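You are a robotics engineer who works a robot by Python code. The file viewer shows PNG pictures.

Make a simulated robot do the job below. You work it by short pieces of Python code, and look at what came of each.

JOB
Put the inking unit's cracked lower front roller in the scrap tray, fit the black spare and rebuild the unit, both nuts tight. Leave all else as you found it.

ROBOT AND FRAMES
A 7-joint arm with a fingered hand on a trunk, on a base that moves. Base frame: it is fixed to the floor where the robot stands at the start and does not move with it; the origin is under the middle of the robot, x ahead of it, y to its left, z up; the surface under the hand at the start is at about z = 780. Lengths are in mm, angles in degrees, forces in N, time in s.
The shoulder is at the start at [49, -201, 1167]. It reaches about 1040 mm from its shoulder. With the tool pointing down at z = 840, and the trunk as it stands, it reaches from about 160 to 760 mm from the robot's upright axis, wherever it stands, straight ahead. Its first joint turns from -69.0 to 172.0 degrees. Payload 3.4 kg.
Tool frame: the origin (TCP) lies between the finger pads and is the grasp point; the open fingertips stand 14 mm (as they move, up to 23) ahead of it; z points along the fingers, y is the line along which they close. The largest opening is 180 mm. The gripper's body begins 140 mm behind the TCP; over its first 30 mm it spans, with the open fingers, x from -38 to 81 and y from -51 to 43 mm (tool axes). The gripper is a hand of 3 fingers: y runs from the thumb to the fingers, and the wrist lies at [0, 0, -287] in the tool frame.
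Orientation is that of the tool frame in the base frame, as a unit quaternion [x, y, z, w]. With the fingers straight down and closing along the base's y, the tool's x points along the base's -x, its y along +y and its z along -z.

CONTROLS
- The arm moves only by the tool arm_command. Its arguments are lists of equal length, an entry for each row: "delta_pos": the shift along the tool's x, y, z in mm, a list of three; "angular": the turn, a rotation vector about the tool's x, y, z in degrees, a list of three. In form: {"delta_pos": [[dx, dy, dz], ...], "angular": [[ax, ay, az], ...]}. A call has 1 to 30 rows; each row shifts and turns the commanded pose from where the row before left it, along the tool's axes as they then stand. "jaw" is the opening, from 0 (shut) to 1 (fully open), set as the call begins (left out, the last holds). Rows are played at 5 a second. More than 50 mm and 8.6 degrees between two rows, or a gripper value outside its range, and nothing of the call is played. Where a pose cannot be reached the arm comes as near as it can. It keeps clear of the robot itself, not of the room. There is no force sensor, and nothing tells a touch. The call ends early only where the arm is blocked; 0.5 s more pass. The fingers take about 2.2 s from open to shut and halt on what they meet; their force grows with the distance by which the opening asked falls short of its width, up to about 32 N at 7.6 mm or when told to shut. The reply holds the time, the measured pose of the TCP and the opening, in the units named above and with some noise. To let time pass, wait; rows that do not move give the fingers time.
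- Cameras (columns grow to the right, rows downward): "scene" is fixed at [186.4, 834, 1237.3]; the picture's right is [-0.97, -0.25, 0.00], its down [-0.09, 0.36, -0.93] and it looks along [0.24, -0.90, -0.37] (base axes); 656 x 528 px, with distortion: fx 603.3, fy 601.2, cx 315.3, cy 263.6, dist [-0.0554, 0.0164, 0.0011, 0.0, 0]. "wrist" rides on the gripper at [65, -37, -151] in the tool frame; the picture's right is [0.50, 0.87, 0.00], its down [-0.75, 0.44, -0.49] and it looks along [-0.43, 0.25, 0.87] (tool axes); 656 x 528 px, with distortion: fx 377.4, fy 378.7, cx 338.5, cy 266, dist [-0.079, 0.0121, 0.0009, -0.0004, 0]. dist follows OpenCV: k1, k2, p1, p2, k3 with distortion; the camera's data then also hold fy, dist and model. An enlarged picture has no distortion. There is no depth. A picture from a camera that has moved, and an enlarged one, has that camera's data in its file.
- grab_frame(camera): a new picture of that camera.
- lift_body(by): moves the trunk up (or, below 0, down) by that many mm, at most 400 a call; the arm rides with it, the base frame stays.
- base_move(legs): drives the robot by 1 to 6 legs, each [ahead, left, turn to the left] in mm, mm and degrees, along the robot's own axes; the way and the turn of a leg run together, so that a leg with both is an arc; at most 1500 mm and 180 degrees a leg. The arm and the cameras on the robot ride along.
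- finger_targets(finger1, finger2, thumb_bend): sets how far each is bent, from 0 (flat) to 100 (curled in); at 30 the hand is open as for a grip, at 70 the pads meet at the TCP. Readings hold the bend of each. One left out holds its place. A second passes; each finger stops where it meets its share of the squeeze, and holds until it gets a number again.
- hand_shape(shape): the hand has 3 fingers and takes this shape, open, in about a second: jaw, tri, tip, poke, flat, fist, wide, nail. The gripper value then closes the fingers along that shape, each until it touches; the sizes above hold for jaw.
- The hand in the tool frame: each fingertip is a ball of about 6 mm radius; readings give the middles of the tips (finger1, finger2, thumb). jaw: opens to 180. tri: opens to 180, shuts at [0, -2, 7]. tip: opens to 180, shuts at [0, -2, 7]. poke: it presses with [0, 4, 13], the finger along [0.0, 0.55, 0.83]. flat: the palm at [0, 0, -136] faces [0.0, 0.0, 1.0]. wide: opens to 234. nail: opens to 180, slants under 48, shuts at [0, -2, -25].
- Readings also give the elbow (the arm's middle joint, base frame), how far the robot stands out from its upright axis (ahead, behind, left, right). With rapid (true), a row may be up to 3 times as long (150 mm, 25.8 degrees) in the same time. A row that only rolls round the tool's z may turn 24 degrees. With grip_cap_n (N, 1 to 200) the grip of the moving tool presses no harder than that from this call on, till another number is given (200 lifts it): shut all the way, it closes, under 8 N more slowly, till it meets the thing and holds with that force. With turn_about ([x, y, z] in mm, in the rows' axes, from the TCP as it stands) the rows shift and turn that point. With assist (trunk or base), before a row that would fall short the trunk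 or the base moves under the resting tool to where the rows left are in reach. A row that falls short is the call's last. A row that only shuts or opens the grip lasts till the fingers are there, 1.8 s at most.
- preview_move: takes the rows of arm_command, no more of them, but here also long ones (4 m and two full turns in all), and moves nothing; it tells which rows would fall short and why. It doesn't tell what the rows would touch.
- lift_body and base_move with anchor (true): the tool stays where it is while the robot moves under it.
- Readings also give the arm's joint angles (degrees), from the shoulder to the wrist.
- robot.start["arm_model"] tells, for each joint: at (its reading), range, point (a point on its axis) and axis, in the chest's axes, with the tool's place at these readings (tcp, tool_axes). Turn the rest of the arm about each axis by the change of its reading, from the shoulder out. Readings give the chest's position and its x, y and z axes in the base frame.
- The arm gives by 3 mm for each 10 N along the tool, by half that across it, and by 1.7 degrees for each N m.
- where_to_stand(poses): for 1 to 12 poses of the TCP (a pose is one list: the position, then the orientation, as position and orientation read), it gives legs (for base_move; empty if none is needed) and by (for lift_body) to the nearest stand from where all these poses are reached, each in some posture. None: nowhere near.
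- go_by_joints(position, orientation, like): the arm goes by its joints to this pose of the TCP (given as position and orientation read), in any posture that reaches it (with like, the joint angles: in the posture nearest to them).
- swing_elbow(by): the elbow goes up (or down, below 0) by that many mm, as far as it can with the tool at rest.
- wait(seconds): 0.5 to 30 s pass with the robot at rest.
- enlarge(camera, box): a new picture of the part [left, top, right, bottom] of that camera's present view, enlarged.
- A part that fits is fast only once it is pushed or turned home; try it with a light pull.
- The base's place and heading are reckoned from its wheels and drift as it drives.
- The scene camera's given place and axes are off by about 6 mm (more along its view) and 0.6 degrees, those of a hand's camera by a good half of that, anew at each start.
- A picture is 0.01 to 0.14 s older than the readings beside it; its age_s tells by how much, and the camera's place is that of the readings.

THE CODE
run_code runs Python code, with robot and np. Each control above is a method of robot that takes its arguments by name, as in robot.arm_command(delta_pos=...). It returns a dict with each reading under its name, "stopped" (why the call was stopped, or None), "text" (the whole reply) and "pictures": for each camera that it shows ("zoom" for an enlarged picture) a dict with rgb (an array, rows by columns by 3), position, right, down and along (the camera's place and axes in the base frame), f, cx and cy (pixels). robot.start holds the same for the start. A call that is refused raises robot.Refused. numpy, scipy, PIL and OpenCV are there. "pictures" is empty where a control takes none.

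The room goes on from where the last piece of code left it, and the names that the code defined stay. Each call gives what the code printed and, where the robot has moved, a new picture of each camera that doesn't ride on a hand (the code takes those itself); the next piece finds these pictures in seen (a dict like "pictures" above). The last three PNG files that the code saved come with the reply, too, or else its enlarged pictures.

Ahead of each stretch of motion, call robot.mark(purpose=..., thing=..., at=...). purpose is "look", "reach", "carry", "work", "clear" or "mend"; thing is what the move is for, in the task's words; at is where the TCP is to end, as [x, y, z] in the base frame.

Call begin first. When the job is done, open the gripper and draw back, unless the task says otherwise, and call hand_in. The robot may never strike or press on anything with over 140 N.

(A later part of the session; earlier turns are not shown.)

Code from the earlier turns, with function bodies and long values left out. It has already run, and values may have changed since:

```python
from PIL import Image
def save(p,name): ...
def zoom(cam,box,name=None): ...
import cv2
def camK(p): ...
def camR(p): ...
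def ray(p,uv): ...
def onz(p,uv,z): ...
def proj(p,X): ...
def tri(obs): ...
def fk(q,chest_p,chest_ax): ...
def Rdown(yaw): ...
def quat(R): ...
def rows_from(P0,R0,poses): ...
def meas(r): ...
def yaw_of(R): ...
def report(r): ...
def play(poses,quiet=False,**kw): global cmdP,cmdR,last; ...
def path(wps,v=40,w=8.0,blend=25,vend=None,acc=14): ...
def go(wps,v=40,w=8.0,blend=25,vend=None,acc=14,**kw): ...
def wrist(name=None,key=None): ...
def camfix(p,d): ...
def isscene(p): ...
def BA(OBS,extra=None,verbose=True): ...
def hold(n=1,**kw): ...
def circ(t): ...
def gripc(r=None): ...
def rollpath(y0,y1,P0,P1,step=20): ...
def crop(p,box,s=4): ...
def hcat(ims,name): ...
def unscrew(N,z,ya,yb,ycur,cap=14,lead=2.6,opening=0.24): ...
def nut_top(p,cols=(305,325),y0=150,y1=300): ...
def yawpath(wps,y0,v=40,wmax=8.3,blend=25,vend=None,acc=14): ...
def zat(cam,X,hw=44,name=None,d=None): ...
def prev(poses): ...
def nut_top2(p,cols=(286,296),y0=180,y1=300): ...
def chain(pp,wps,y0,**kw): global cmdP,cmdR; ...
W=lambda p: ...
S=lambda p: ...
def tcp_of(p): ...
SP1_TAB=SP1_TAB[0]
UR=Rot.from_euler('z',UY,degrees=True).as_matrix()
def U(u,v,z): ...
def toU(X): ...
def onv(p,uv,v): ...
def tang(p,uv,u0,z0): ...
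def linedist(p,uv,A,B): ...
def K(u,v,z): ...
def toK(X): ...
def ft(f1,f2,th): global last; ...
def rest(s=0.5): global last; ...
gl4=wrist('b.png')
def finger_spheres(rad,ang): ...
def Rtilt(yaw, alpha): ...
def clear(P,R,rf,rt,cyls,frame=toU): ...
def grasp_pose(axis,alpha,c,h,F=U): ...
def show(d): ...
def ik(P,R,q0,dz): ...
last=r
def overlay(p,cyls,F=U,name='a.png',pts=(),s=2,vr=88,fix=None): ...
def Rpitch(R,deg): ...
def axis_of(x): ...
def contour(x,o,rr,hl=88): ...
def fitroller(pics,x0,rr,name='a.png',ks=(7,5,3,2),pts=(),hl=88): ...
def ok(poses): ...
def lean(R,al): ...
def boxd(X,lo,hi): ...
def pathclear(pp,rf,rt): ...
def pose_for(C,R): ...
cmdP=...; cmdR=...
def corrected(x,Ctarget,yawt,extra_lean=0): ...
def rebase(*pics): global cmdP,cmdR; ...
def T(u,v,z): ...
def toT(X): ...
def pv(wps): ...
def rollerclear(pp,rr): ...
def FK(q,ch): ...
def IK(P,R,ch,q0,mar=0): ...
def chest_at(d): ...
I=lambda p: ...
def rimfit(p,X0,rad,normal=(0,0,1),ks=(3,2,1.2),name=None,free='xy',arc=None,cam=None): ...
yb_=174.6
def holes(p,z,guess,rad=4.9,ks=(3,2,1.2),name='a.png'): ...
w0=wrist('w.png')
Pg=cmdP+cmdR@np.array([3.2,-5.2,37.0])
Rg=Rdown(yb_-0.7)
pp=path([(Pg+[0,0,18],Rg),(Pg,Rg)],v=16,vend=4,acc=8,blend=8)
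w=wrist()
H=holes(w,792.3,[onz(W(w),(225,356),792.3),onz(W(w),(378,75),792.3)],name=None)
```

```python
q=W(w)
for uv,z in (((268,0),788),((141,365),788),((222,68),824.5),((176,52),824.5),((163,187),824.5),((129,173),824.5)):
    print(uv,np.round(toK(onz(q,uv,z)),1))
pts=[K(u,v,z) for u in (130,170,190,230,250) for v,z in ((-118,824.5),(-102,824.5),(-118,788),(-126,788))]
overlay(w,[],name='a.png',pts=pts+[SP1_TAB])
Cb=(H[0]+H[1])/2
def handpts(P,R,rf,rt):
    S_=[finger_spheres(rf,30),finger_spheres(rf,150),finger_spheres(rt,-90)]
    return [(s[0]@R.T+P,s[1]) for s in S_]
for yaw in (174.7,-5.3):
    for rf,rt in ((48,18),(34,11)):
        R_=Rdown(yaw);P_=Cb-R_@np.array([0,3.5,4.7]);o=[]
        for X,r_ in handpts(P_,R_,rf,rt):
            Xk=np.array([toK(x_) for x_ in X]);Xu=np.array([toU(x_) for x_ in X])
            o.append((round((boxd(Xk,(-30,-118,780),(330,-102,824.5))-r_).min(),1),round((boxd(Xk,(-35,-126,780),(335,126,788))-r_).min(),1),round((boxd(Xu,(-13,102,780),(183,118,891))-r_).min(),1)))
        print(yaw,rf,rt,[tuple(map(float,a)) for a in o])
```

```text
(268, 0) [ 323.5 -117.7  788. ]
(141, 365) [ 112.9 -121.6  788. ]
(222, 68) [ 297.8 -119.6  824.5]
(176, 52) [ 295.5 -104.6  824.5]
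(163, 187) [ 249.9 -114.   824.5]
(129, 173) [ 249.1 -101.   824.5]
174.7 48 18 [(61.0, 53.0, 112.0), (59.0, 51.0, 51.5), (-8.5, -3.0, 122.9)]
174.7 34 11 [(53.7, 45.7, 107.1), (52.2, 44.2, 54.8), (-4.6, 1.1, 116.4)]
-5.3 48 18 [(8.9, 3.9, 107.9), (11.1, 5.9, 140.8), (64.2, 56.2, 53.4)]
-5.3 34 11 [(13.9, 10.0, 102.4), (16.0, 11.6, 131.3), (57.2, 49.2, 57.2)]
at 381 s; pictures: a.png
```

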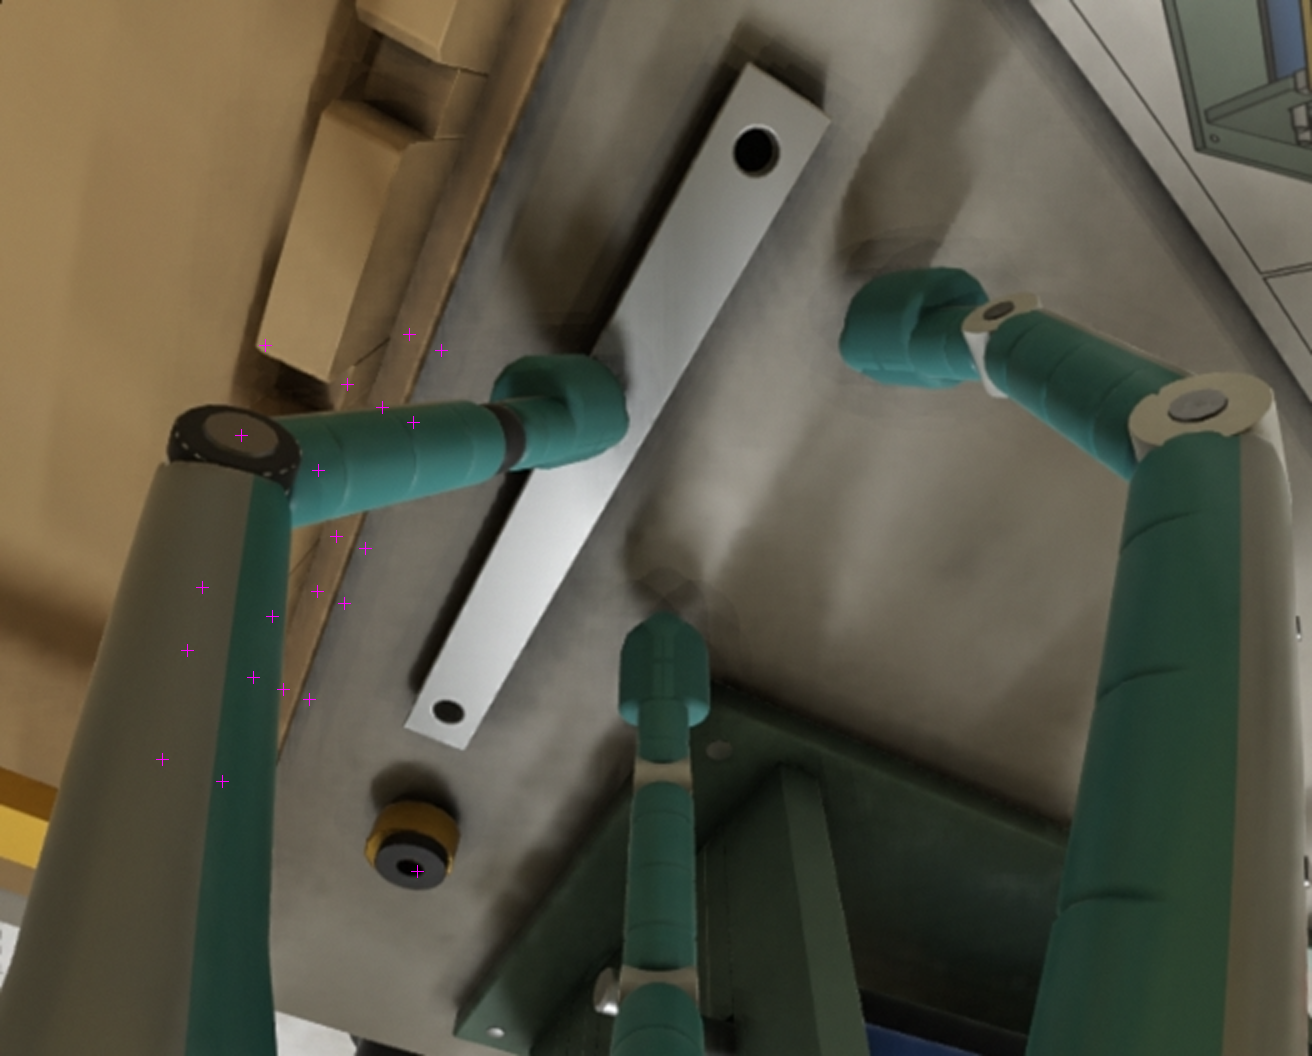

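```python
y0=yaw_of(cmdR);Rg=Rdown(-5.5);Pt=Cb-Rg@np.array([0,3.5,4.7]);print(y0,Pt)
robot.mark(purpose='mend',thing='near grey bar',at=Pt.tolist())
Pu=np.r_[cmdP[:2],852.]
pp=[(cmdP+[0,0,14],cmdR),(cmdP+[0,0,34],cmdR),(Pu,Rdown(y0-6))]+rollpath(y0-6,-5.5,Pu,np.r_[Pt[:2]+[1,-2],852],22)+[(np.r_[Pt[:2]+[1,-2],843],Rg)]
assert ok(pp+[(Pt,Rg)])
play(pp+[pp[-1]])
w=wrist('w.png');H=holes(w,792.3,H,ks=(4,3,2,1.2))
```

```text
173.9 [621.4  87.9 797. ]
Traceback (most recent call last):
  File "code167", line 6, in <module>
    play(pp+[pp[-1]])
    ~~~~^^^^^^^^^^^^^
  File "code7", line 18, in play
    r=robot.arm_command(delta_pos=dp,angular=an,**kw)
Refused: row 4 steps farther than a row can; nothing moved
at 381 s; pictures: scene
```

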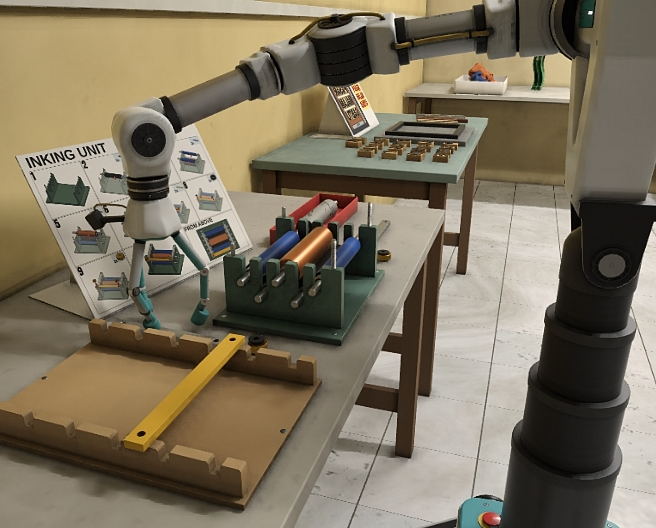

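```python
Pxy=Pt[:2]+[1,-2]
pp=[(cmdP+[0,0,14],cmdR),(cmdP+[-3,1,32],Rdown(y0-3)),(np.r_[(cmdP[:2]+Pxy)/2,848],Rdown(y0-11)),(np.r_[Pxy,854],Rdown(y0-19))]+rollpath(y0-19,2.5,np.r_[Pxy,854],np.r_[Pxy,854],23)+[(np.r_[Pxy,843],Rg)]
assert ok(pp+[(Pt,Rg)])
play(pp+[pp[-1]])
w=wrist('w.png');H=holes(w,792.3,H,ks=(4,3,2,1.2))
```

```text
t 383.6 P [620.6  87.9 841.2] err [-1.8  2.  -1.8] rerr [0.0, 0.0, 0.11] yaw -5.4 gap 46.9 bend [50.0, 50.0, 65.0] stopped None
   tips [[44.1, 26.4, 8.4], [-44.9, 25.8, 6.5], [-0.4, -17.3, 7.6]] q [93.2, 1.0, -118.9, 52.0, -70.3, 68.6, 142.3]
[538.6 102.4 792.3] U [155.2 218.4 792.3] tool [83.4  5.7 50.4] -0.32 0.07
[707.7  87.  792.3] U [325.  214.7 792.3] tool [-86.5   6.6  50.3] -0.23 0.12
  len 169.8 ang -5.22 tcp [621.   88.5 842.6]
at 384 s; pictures: scene, w.png, a.png
```

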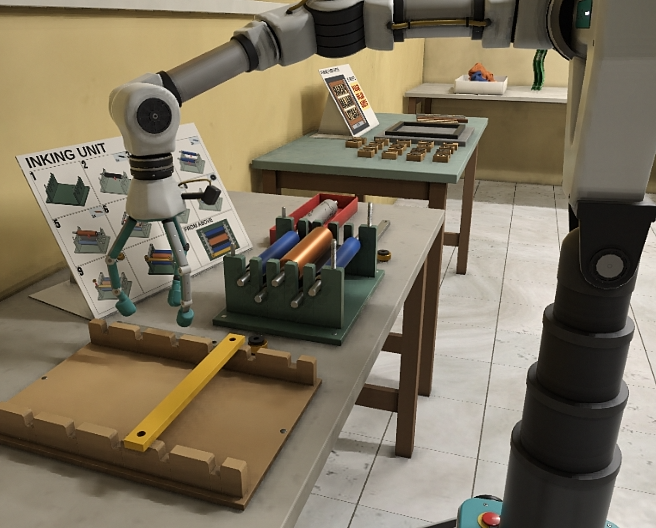

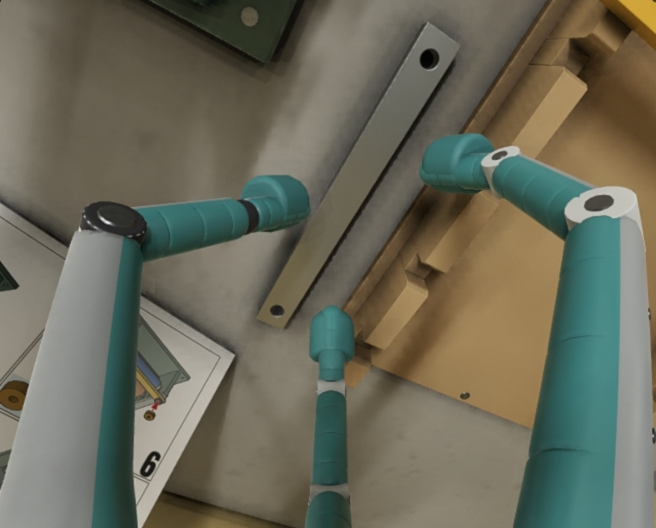

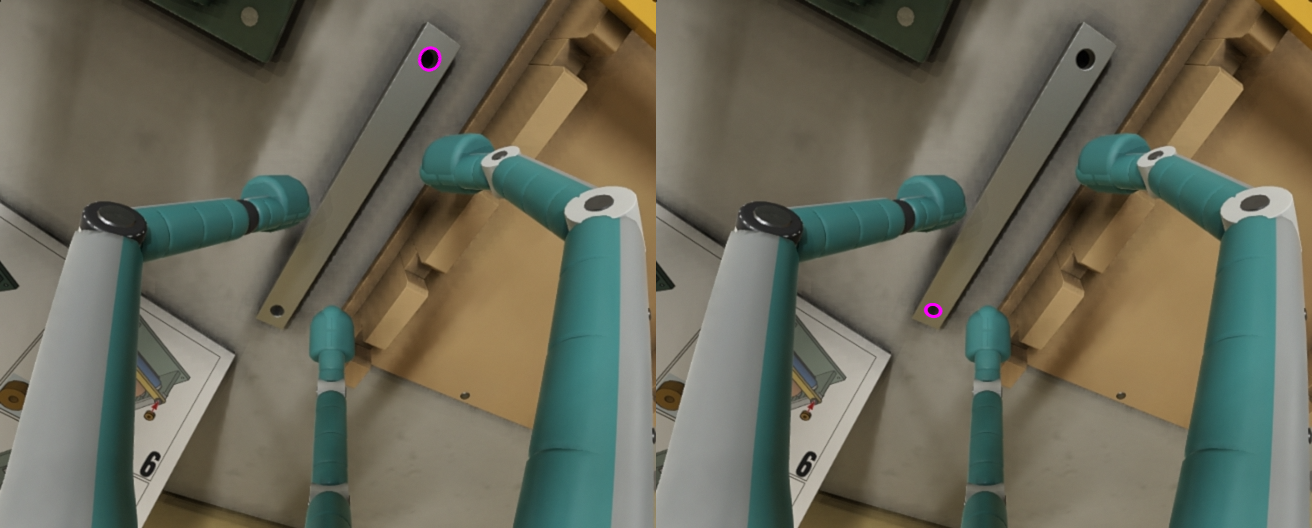

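```python
Rg=Rdown(-5.3);Pg=cmdP+cmdR@np.array([-1.5,1.8,45.4])
pp=path([(Pg+[0,0,22],Rg),(Pg,Rg)],v=16,vend=4,acc=8,blend=8);assert ok(pp)
play(pp+[pp[-1]])
w=wrist('w.png');H=holes(w,792.3,H)
```

```text
t 384.9 P [622.2  89.5 797. ] err [-1.9  2.  -0.6] rerr [-0.01, -0.11, 0.14] yaw -5.2 gap 46.9 bend [50.0, 50.0, 65.0] stopped None
   tips [[44.1, 26.4, 8.4], [-44.9, 25.8, 6.5], [-0.4, -17.3, 7.6]] q [88.8, -0.7, -119.9, 47.9, -71.3, 66.2, 140.6]
[539.5 101.3 792.3] U [156.2 217.3 792.3] tool [83.9  4.6  6.4] -0.32 0.06
[708.2  85.8 792.3] U [325.6 213.6 792.3] tool [-85.5   5.    6.4] -0.32 0.1
  len 169.5 ang -5.22 tcp [622.6  88.8 798.6]
at 385 s; pictures: scene, w.png, a.png
```

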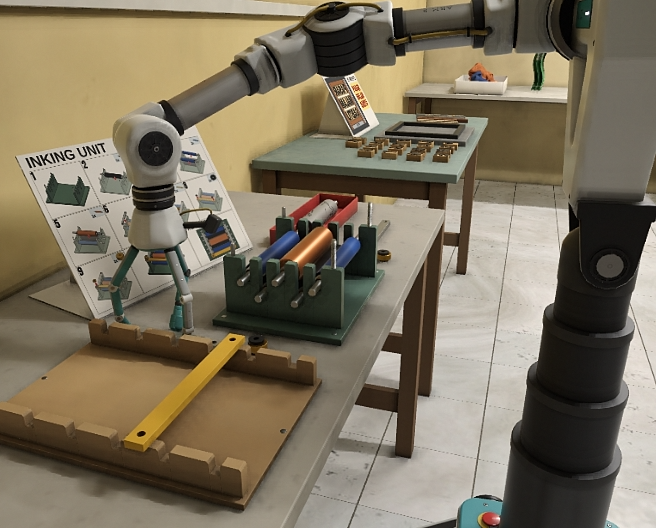

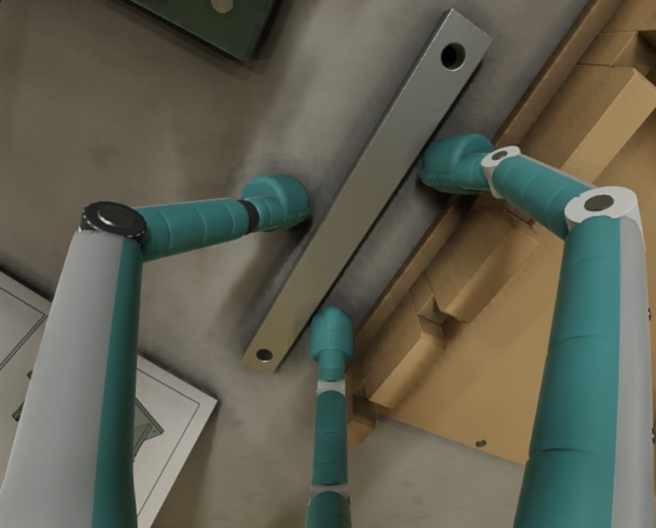

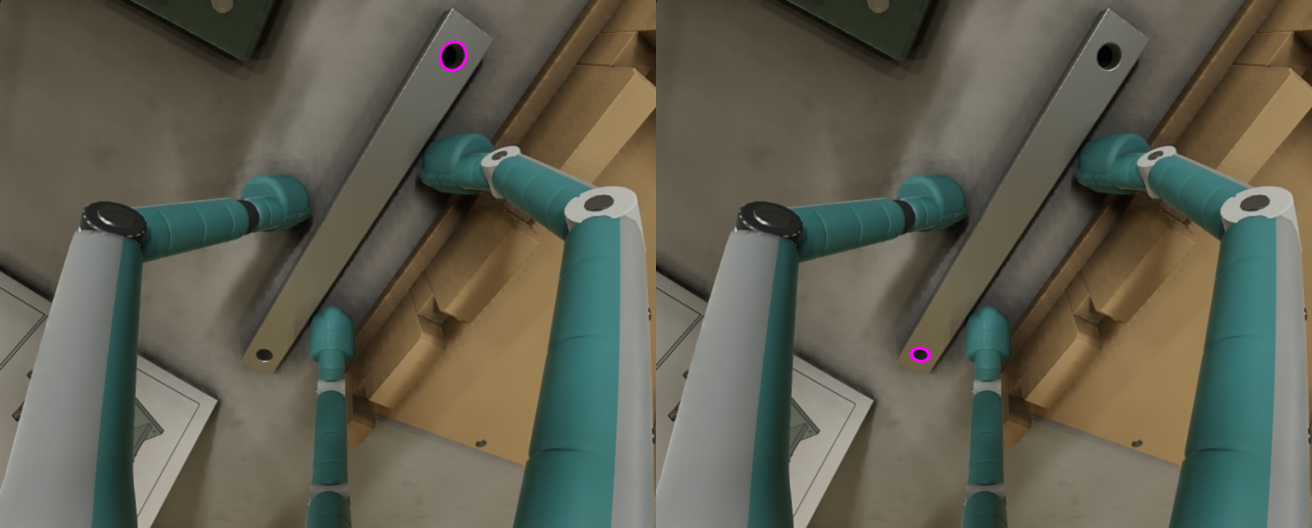

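```python
play([(cmdP+[0,0,-1.7],cmdR)]*2,quiet=True)
ft(57.5,57.5,78);rest(1.0)
w0=wrist('w.png');H=holes(w0,792.3,H)
```

```text
t 387.2 P [623.1  90.5 796.6] err [-1.   3.   0.7] rerr [0.11, -0.01, 0.03] yaw -5.3 gap 27.4 bend [56.0, 56.0, 68.0] stopped None
   tips [[32.6, 18.5, 7.3], [-32.5, 19.7, 7.8], [0.0, -7.5, 4.7]] q [88.6, -0.8, -119.9, 47.5, -71.3, 66.1, 140.4]
t 388.2 P [622.7  89.4 796.1] err [-1.4  1.9  0.2] rerr [0.11, -0.01, 0.26] yaw -5.0 gap 27.4 bend [56.0, 56.0, 68.0] stopped None
   tips [[32.6, 18.5, 7.3], [-32.5, 19.7, 7.8], [0.0, -7.5, 4.7]] q [88.6, -0.6, -119.9, 47.6, -71.3, 66.0, 140.3]
[538.2 101.7 792.3] U [154.9 217.7 792.3] tool [85.   5.2  4.4] -0.35 0.07
[707.4  86.9 792.3] U [324.8 214.6 792.3] tool [-84.9   6.1   4.1] -0.32 0.09
  len 169.9 ang -5.02 tcp [622.3  88.6 796.5]
at 388 s; pictures: scene, w.png, a.png
```

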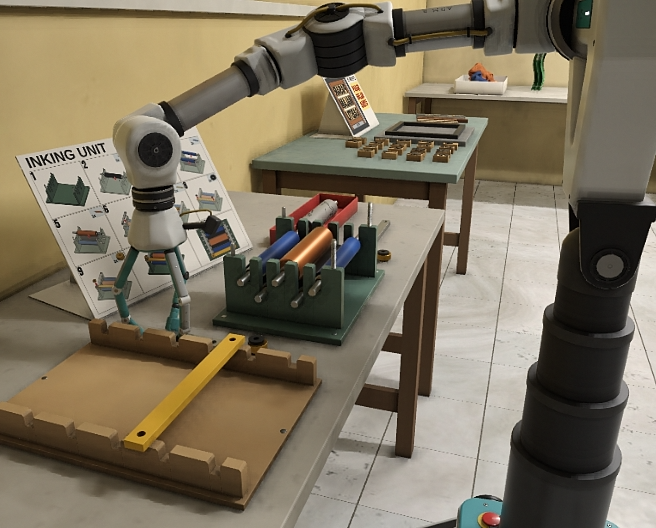

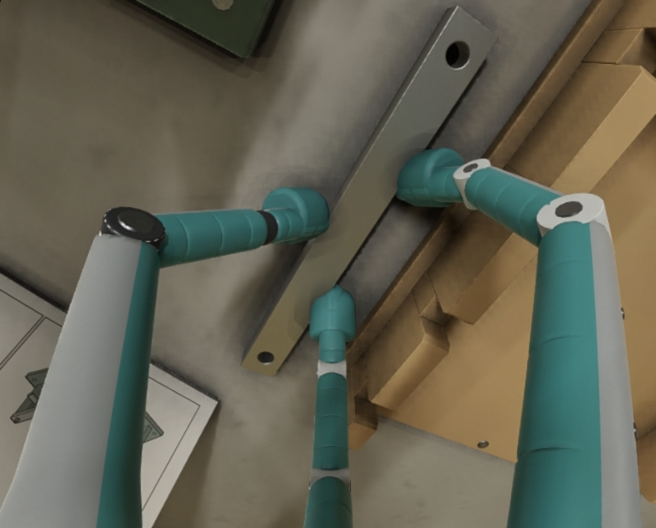

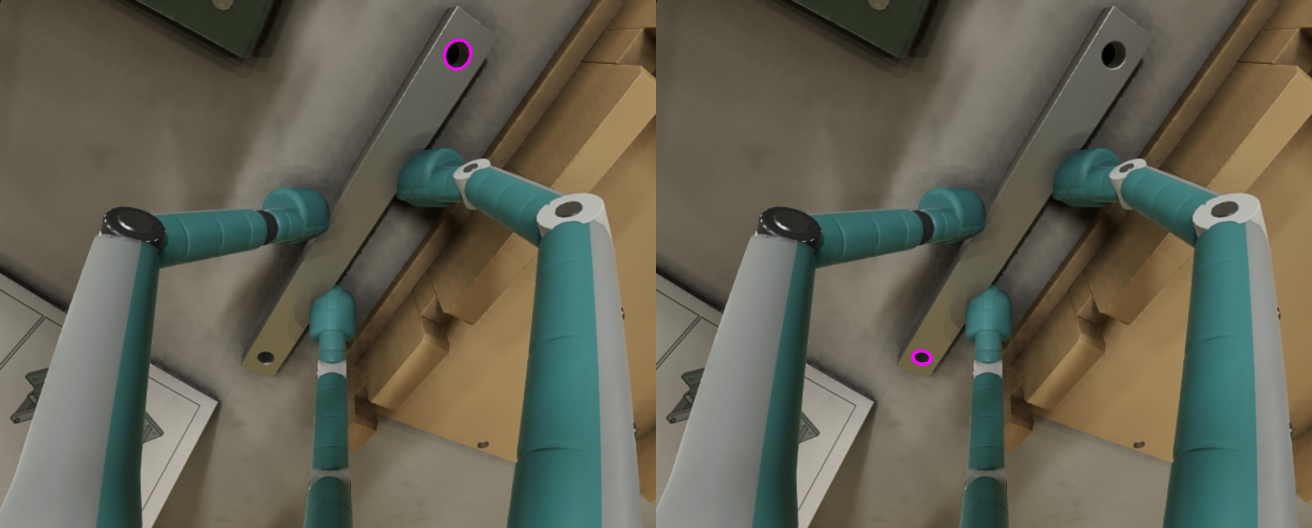

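```python
robot.mark(purpose='carry',thing='near grey bar',at=U(85,105,908).tolist())
pp=path([(cmdP+[0,-2,50],cmdR)],v=18,acc=5,vend=12);assert ok(pp)
play(pp+[pp[-1]])
w=wrist('w.png');P,R=tcp_of(w);P0,R0=tcp_of(w0)
G=[P+R@(R0.T@(h-P0)) for h in H];H2=holes(w,np.mean([g[2] for g in G]),G)
zs=zat('scene',P,hw=80,name='z.png')
```

```text
t 390.4 P [621.8  87.2 844.8] err [-2.3  1.7 -1.1] rerr [0.01, 0.11, 0.26] yaw -5.0 gap 27.3 bend [56.0, 56.0, 68.0] stopped None
   tips [[32.6, 18.5, 7.3], [-33.1, 19.0, 8.2], [0.2, -8.8, 6.1]] q [93.3, 1.1, -118.4, 52.0, -70.5, 69.0, 142.0]
[538.7 100.3 842.3] U [155.5 216.3 842.3] tool [84.9  3.9  4.2] -0.21 0.06
[707.5  86.4 842.3] U [324.9 214.1 842.3] tool [-84.5   5.7   4.2] -0.38 0.11
  len 169.4 ang -4.71 tcp [622.8  88.5 846.5]
at 390 s; pictures: scene, w.png, a.png, z.png
```

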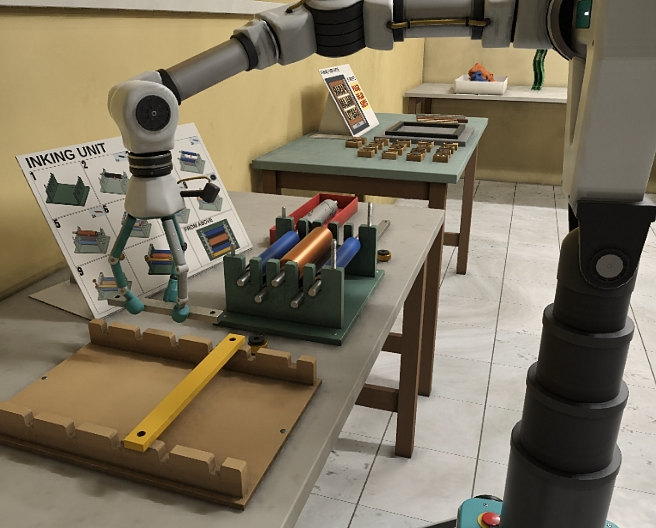

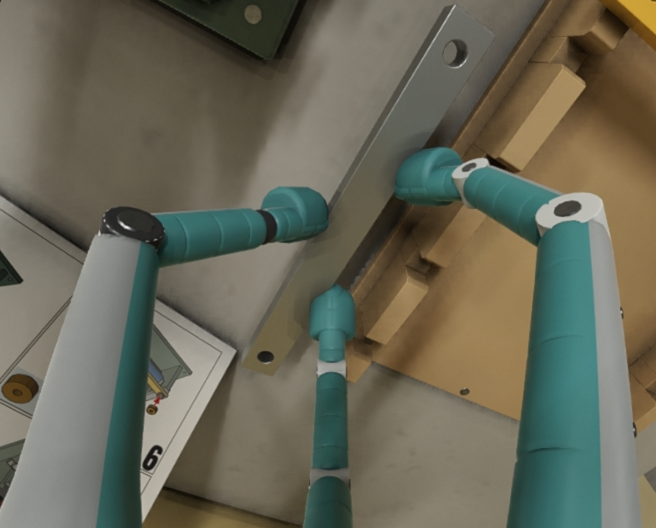

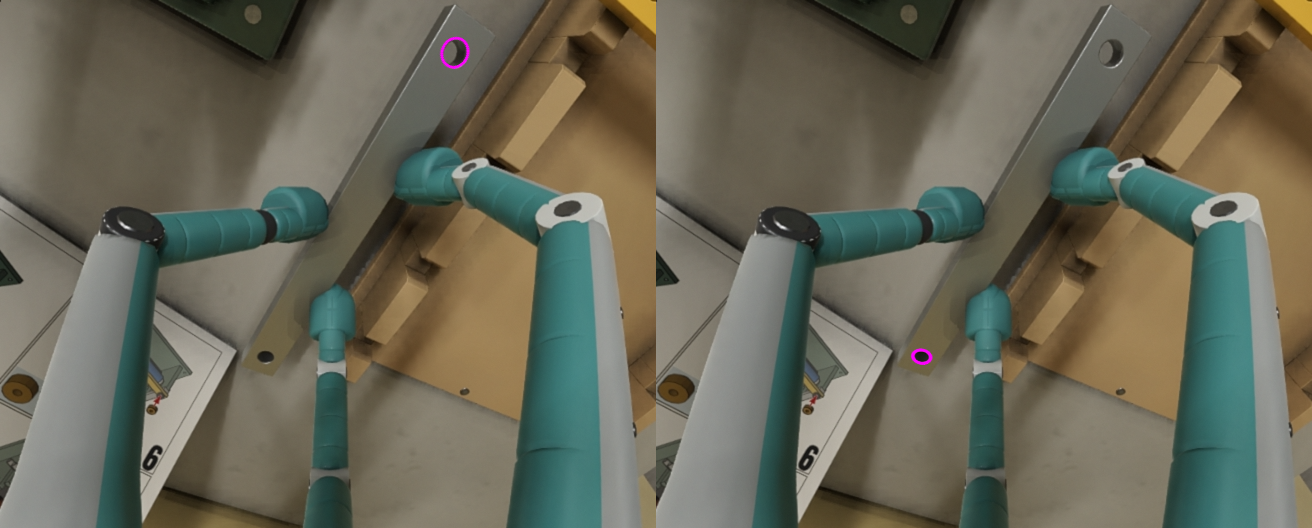

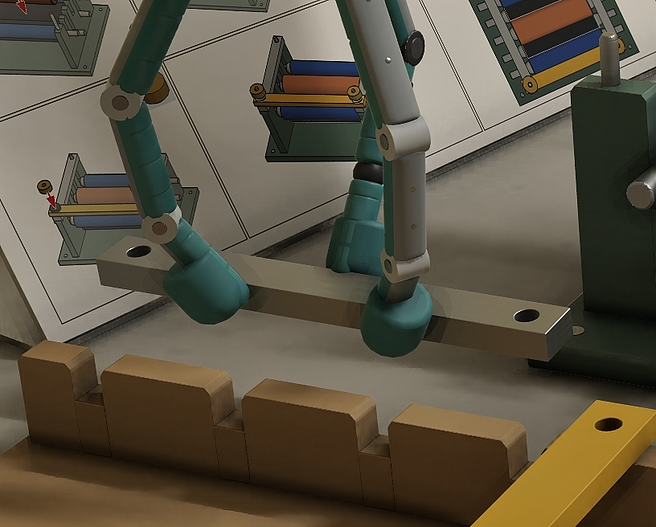

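```python
def barpose(hA,hB,A,B,ztop):
    """tool-down pose that puts in-hand holes hA,hB over base points A,B (hA exact)"""
    R0=Rdown(0);d=R0@(hB-hA);yaw=np.degrees(np.arctan2(B[1]-A[1],B[0]-A[0])-np.arctan2(d[1],d[0]));yaw=(yaw+180)%360-180
    R=Rdown(yaw);return np.r_[A[:2],ztop]-R@hA,R,yaw
hA=np.array([85.0,3.9,4.5]);hB=np.array([-85,5.7,4.5])
Pf,Rf,yf=barpose(hA,hB,U(0,110,0),U(170,110,0),957);print(toU(Pf),yf)
pp=path([(np.array([605,80,925.]),Rdown(-5)),(np.array([520,35,978.]),Rf),(Pf+[0,0,10],Rf),(Pf,Rf)],v=30,acc=7,blend=22,vend=5);print(len(pp),pathclear(pp,38,9));assert ok(pp+[(Pf-[0,0,54],Rf)])
play(pp+[pp[-1]])
w=wrist('w.png');P,R=tcp_of(w)
zA=zoom('wrist',[390,0,520,105]);zB=zoom('wrist',[200,300,330,405]);hcat([I(zA),I(zB)],'a.png')
sA=zat('scene',U(0,110,945),hw=22);sB=zat('scene',U(170,110,935),hw=30);hcat([I(sA),I(sB)],'b.png')
```

```text
[ 85.  105.2 961.5] -4.576638525293475
13 (np.float64(35.6), 'stud1', 12)
t 393.5 P [459.4  -4.4 959.4] err [-1.2  1.2 -2.1] rerr [0.12, 0.11, 0.33] yaw -4.2 gap 27.6 bend [56.0, 56.0, 68.0] stopped None
   tips [[32.6, 18.5, 7.3], [-33.1, 19.0, 8.2], [0.2, -8.8, 6.1]] q [112.2, 23.2, -117.7, 101.1, -74.2, 68.4, 164.5]
at 394 s; pictures: scene, w.png, a.png, b.png
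```

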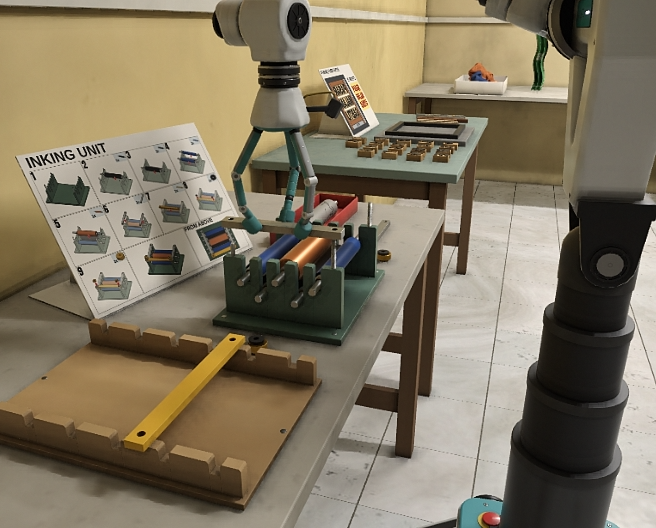

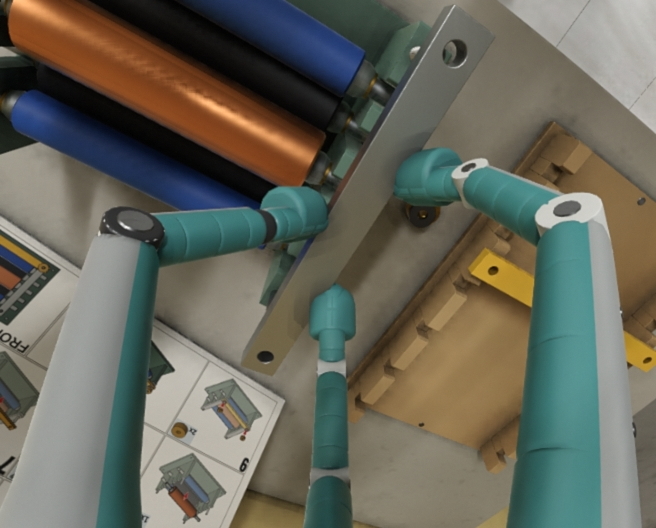

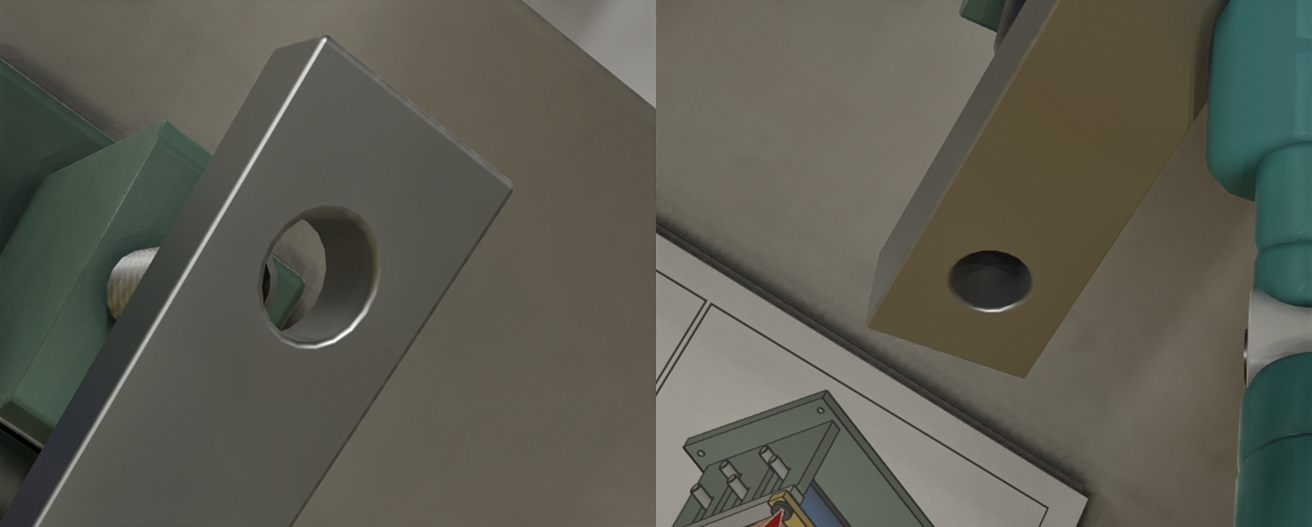

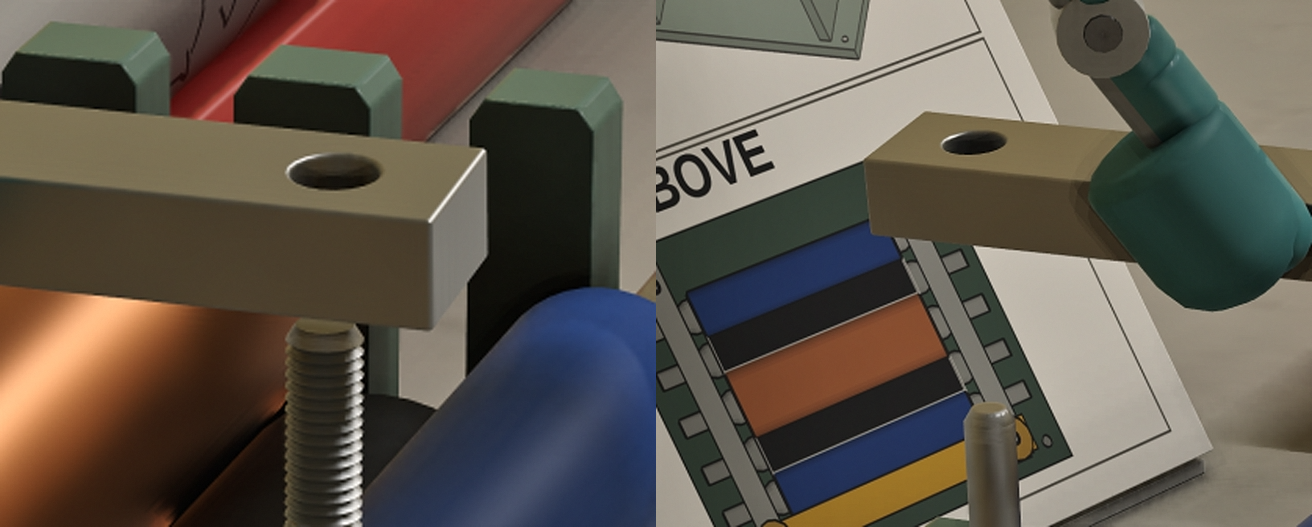

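```python
def drawc(p,items,s=2,name=None):
    q=(S if isscene(p) else W)(p);im=np.ascontiguousarray(cv2.resize(np.asarray(p['rgb']).astype(np.uint8),None,fx=s,fy=s,interpolation=cv2.INTER_CUBIC))
    th=np.linspace(0,2*np.pi,40)
    for X,rad,col in items:
        if rad>0:
            uv=(proj(q,np.array(X)+rad*np.c_[np.cos(th),np.sin(th),0*th])+.5)*s-.5;cv2.polylines(im,[np.round(uv*16).astype(np.int32)],False,col,1,cv2.LINE_AA,4)
        else:
            uv=(proj(q,X)[0]+.5)*s-.5;cv2.drawMarker(im,tuple(int(round(x)) for x in uv),col,cv2.MARKER_CROSS,12,1)
    if name: Image.fromarray(im).save(name)
    return Image.fromarray(im)
G_,M_,Y_=(0,255,0),(255,0,255),(255,255,0)
PA,RA=tcp_of(zA);XA,dr,res=rimfit(zA,PA+RA@hA,5.0);print('A wrist',toU(XA),RA.T@(XA-PA),dr,res)
PB,RB=tcp_of(zB);XB,dr,res=rimfit(zB,PB+RB@hB,4.8);print('B wrist',toU(XB),RB.T@(XB-PB),dr,res)
# two-view positions
uA=proj(W(zA),XA)[0];uB=proj(W(zB),XB)[0]
TA,e=tri([(W(zA),uA),(S(sA),(335,171.5))]);print('A tri',toU(TA),e)
TB,e=tri([(W(zB),uB),(S(sB),(974-656,142))]);print('B tri',toU(TB),e)
print('stud top scene',toU(onz(S(sA),(324,326),937.7)),proj(S(sA),U(0,110,937.7)),proj(S(sB),U(170,110,911.5)))
drawc(zA,[(XA,5,M_),(XA-[0,0,12.3],4.6,M_),(U(0,110,891),4,G_),(U(0,110,937.7),4,G_)]+[(U(u,v,891),0,Y_) for u in (-10.5,15.5) for v in (102,118)],name='a.png');
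```

```text
A wrist [ -1.8 113.5 956.1] [84.7  4.5  4.5] -0.31207871509301494 0.11410826709750925
B wrist [167.9 113.9 955.6] [-85.    6.    4.5] -0.39191434944074577 0.08310005163193489
A tri [ -2.  113.5 955.8] [0.1829540314813218, 0.18295403148140316]
B tri [168.1 113.9 955. ] [0.28643596001029126, 0.2864359600106115]
stud top scene [  0.2 108.7 937.7] [[322.1 330.3]] [[331.6 414.3]]
at 394 s; pictures: a.png
```

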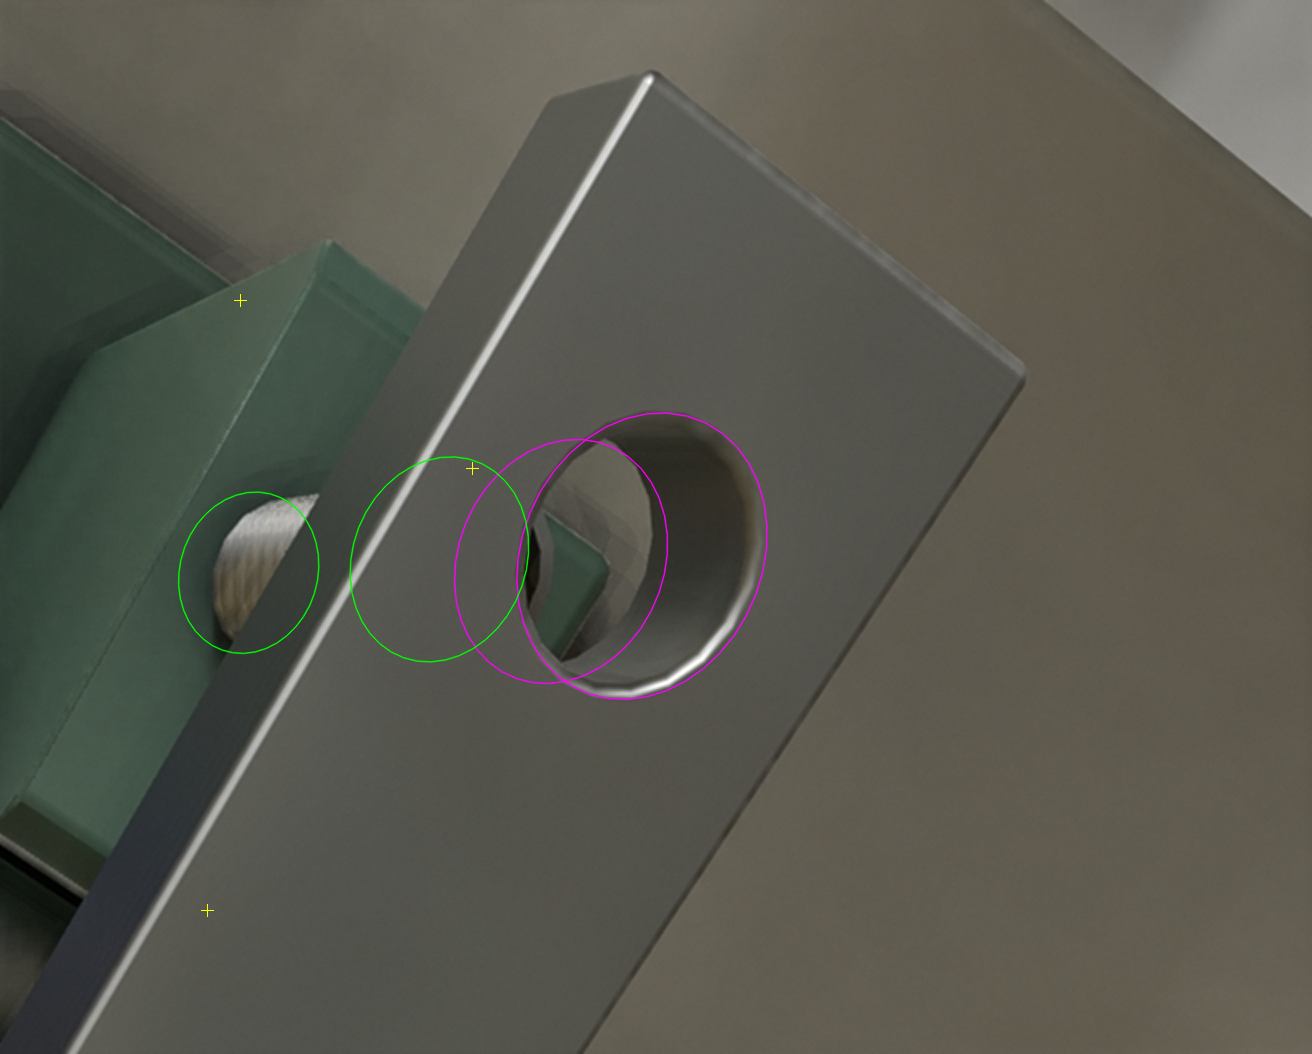

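```python
P1=cmdP+UR@np.array([1.5,-1.9,-3.5]);R1=Rdown(yaw_of(cmdR)-0.1)
play([(P1,R1)]*3)
zA=zoom('wrist',[390,0,520,105]);PA,RA=tcp_of(zA);XA,dr,res=rimfit(zA,PA+RA@hA,4.8);print('A wrist',toU(XA),RA.T@(XA-PA),dr,res)
sA=zat('scene',U(0,110,945),hw=22);sB=zat('scene',U(170,110,935),hw=30);hcat([I(sA),I(sB)],'b.png')
drawc(zA,[(XA,4.8,M_),(XA-[0,0,12.3],4.3,M_),(np.r_[XA[:2],891],4,G_),(np.r_[XA[:2],936.7],4,G_),(np.r_[XA[:2],937.7],2.9,G_)],name='a.png');
```

```text
t 394.2 P [460.2  -7.2 955.9] err [-1.8  0.4 -2.1] rerr [0.12, 0.11, 0.43] yaw -4.2 gap 27.6 bend [56.0, 56.0, 68.0] stopped None
   tips [[32.6, 18.5, 7.3], [-33.1, 19.0, 8.2], [0.2, -8.8, 6.1]] q [111.9, 23.5, -117.9, 101.2, -74.5, 68.2, 164.2]
A wrist [ -0.3 109.7 952.7] [84.6  4.5  4.5] -0.2006012528173734 0.10080838396461067
at 394 s; pictures: scene, b.png, a.png
```

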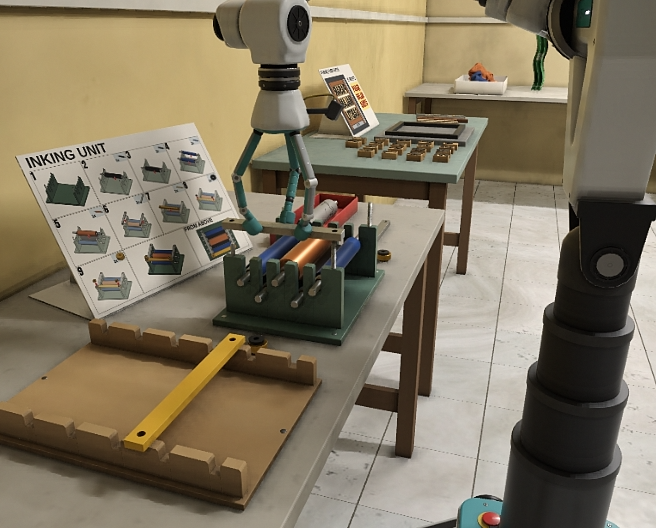

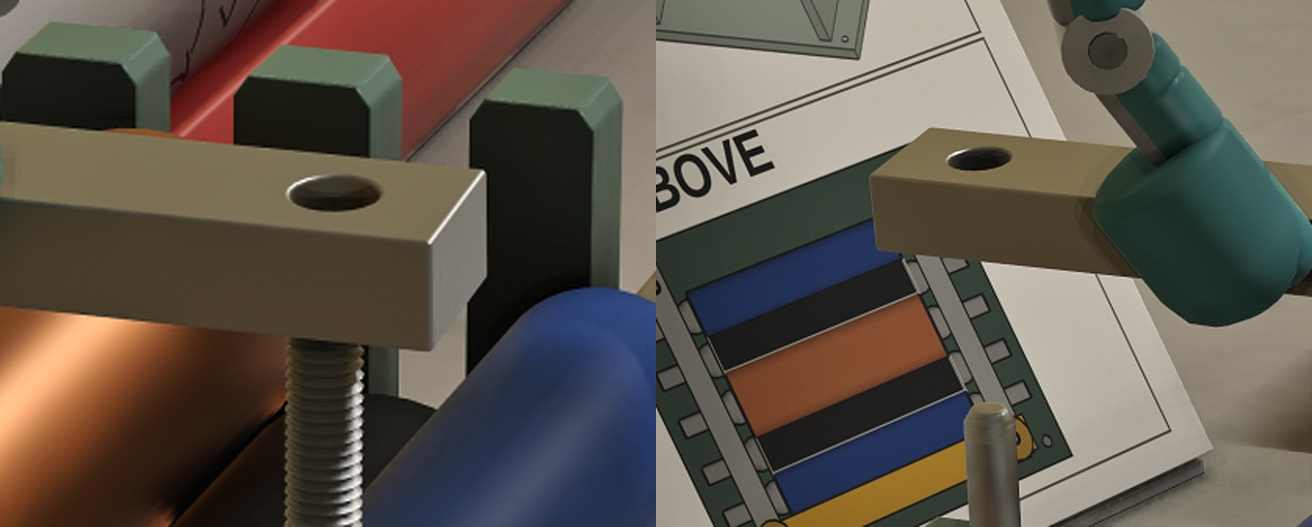

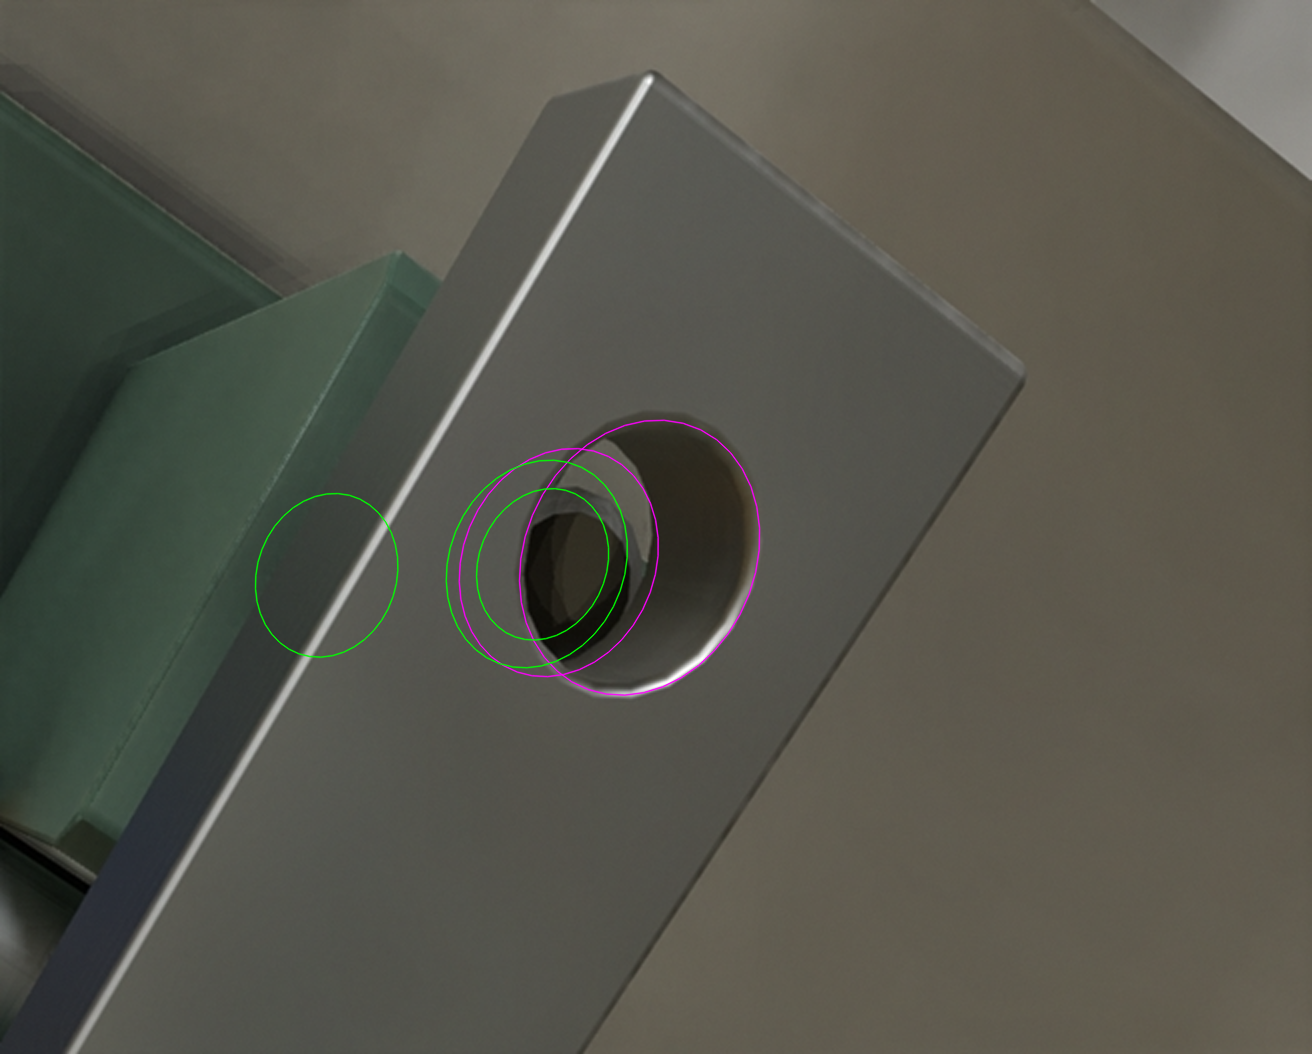

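```python
P1=cmdP+UR@np.array([0.3,0.6,0]);pp=path([(P1+[0,0,-3],cmdR),(P1+[0,0,-25.0],cmdR)],v=7,acc=3,blend=1,vend=4)
play(pp+[pp[-1]])
zA=zoom('wrist',[390,0,520,105]);zB=zoom('wrist',[200,300,330,405]);PA,RA=tcp_of(zA)
XA,dr,res=rimfit(zA,PA+RA@hA,4.8);XB,dr,res=rimfit(zB,PA+RA@hB,4.7);print(toU(XA),toU(XB),RA.T@(XA-PA),RA.T@(XB-PA))
sA=zat('scene',U(0,110,925),hw=26);sB=zat('scene',U(170,110,915),hw=22);hcat([I(sA),I(sB)],'b.png')
hcat([I(zA),drawc(zB,[(XB,4.8,M_),(np.r_[XB[:2],891],4,G_)],s=1)],'a.png')
```

```text
t 395.8 P [460.7  -6.2 932.6] err [-1.6  0.9 -0.4] rerr [0.12, 0.11, 0.55] yaw -4.1 gap 27.6 bend [56.0, 56.0, 68.0] stopped None
   tips [[32.7, 18.1, 8.2], [-33.1, 19.0, 8.2], [0.2, -8.8, 6.1]] q [109.8, 22.7, -118.9, 100.5, -76.4, 66.4, 164.8]
[ -0.1 111.  928. ] [169.6 111.2 927.7] [84.7  4.7  4.5] [-85.    5.8   4.5]
at 396 s; pictures: scene, b.png, a.png
```

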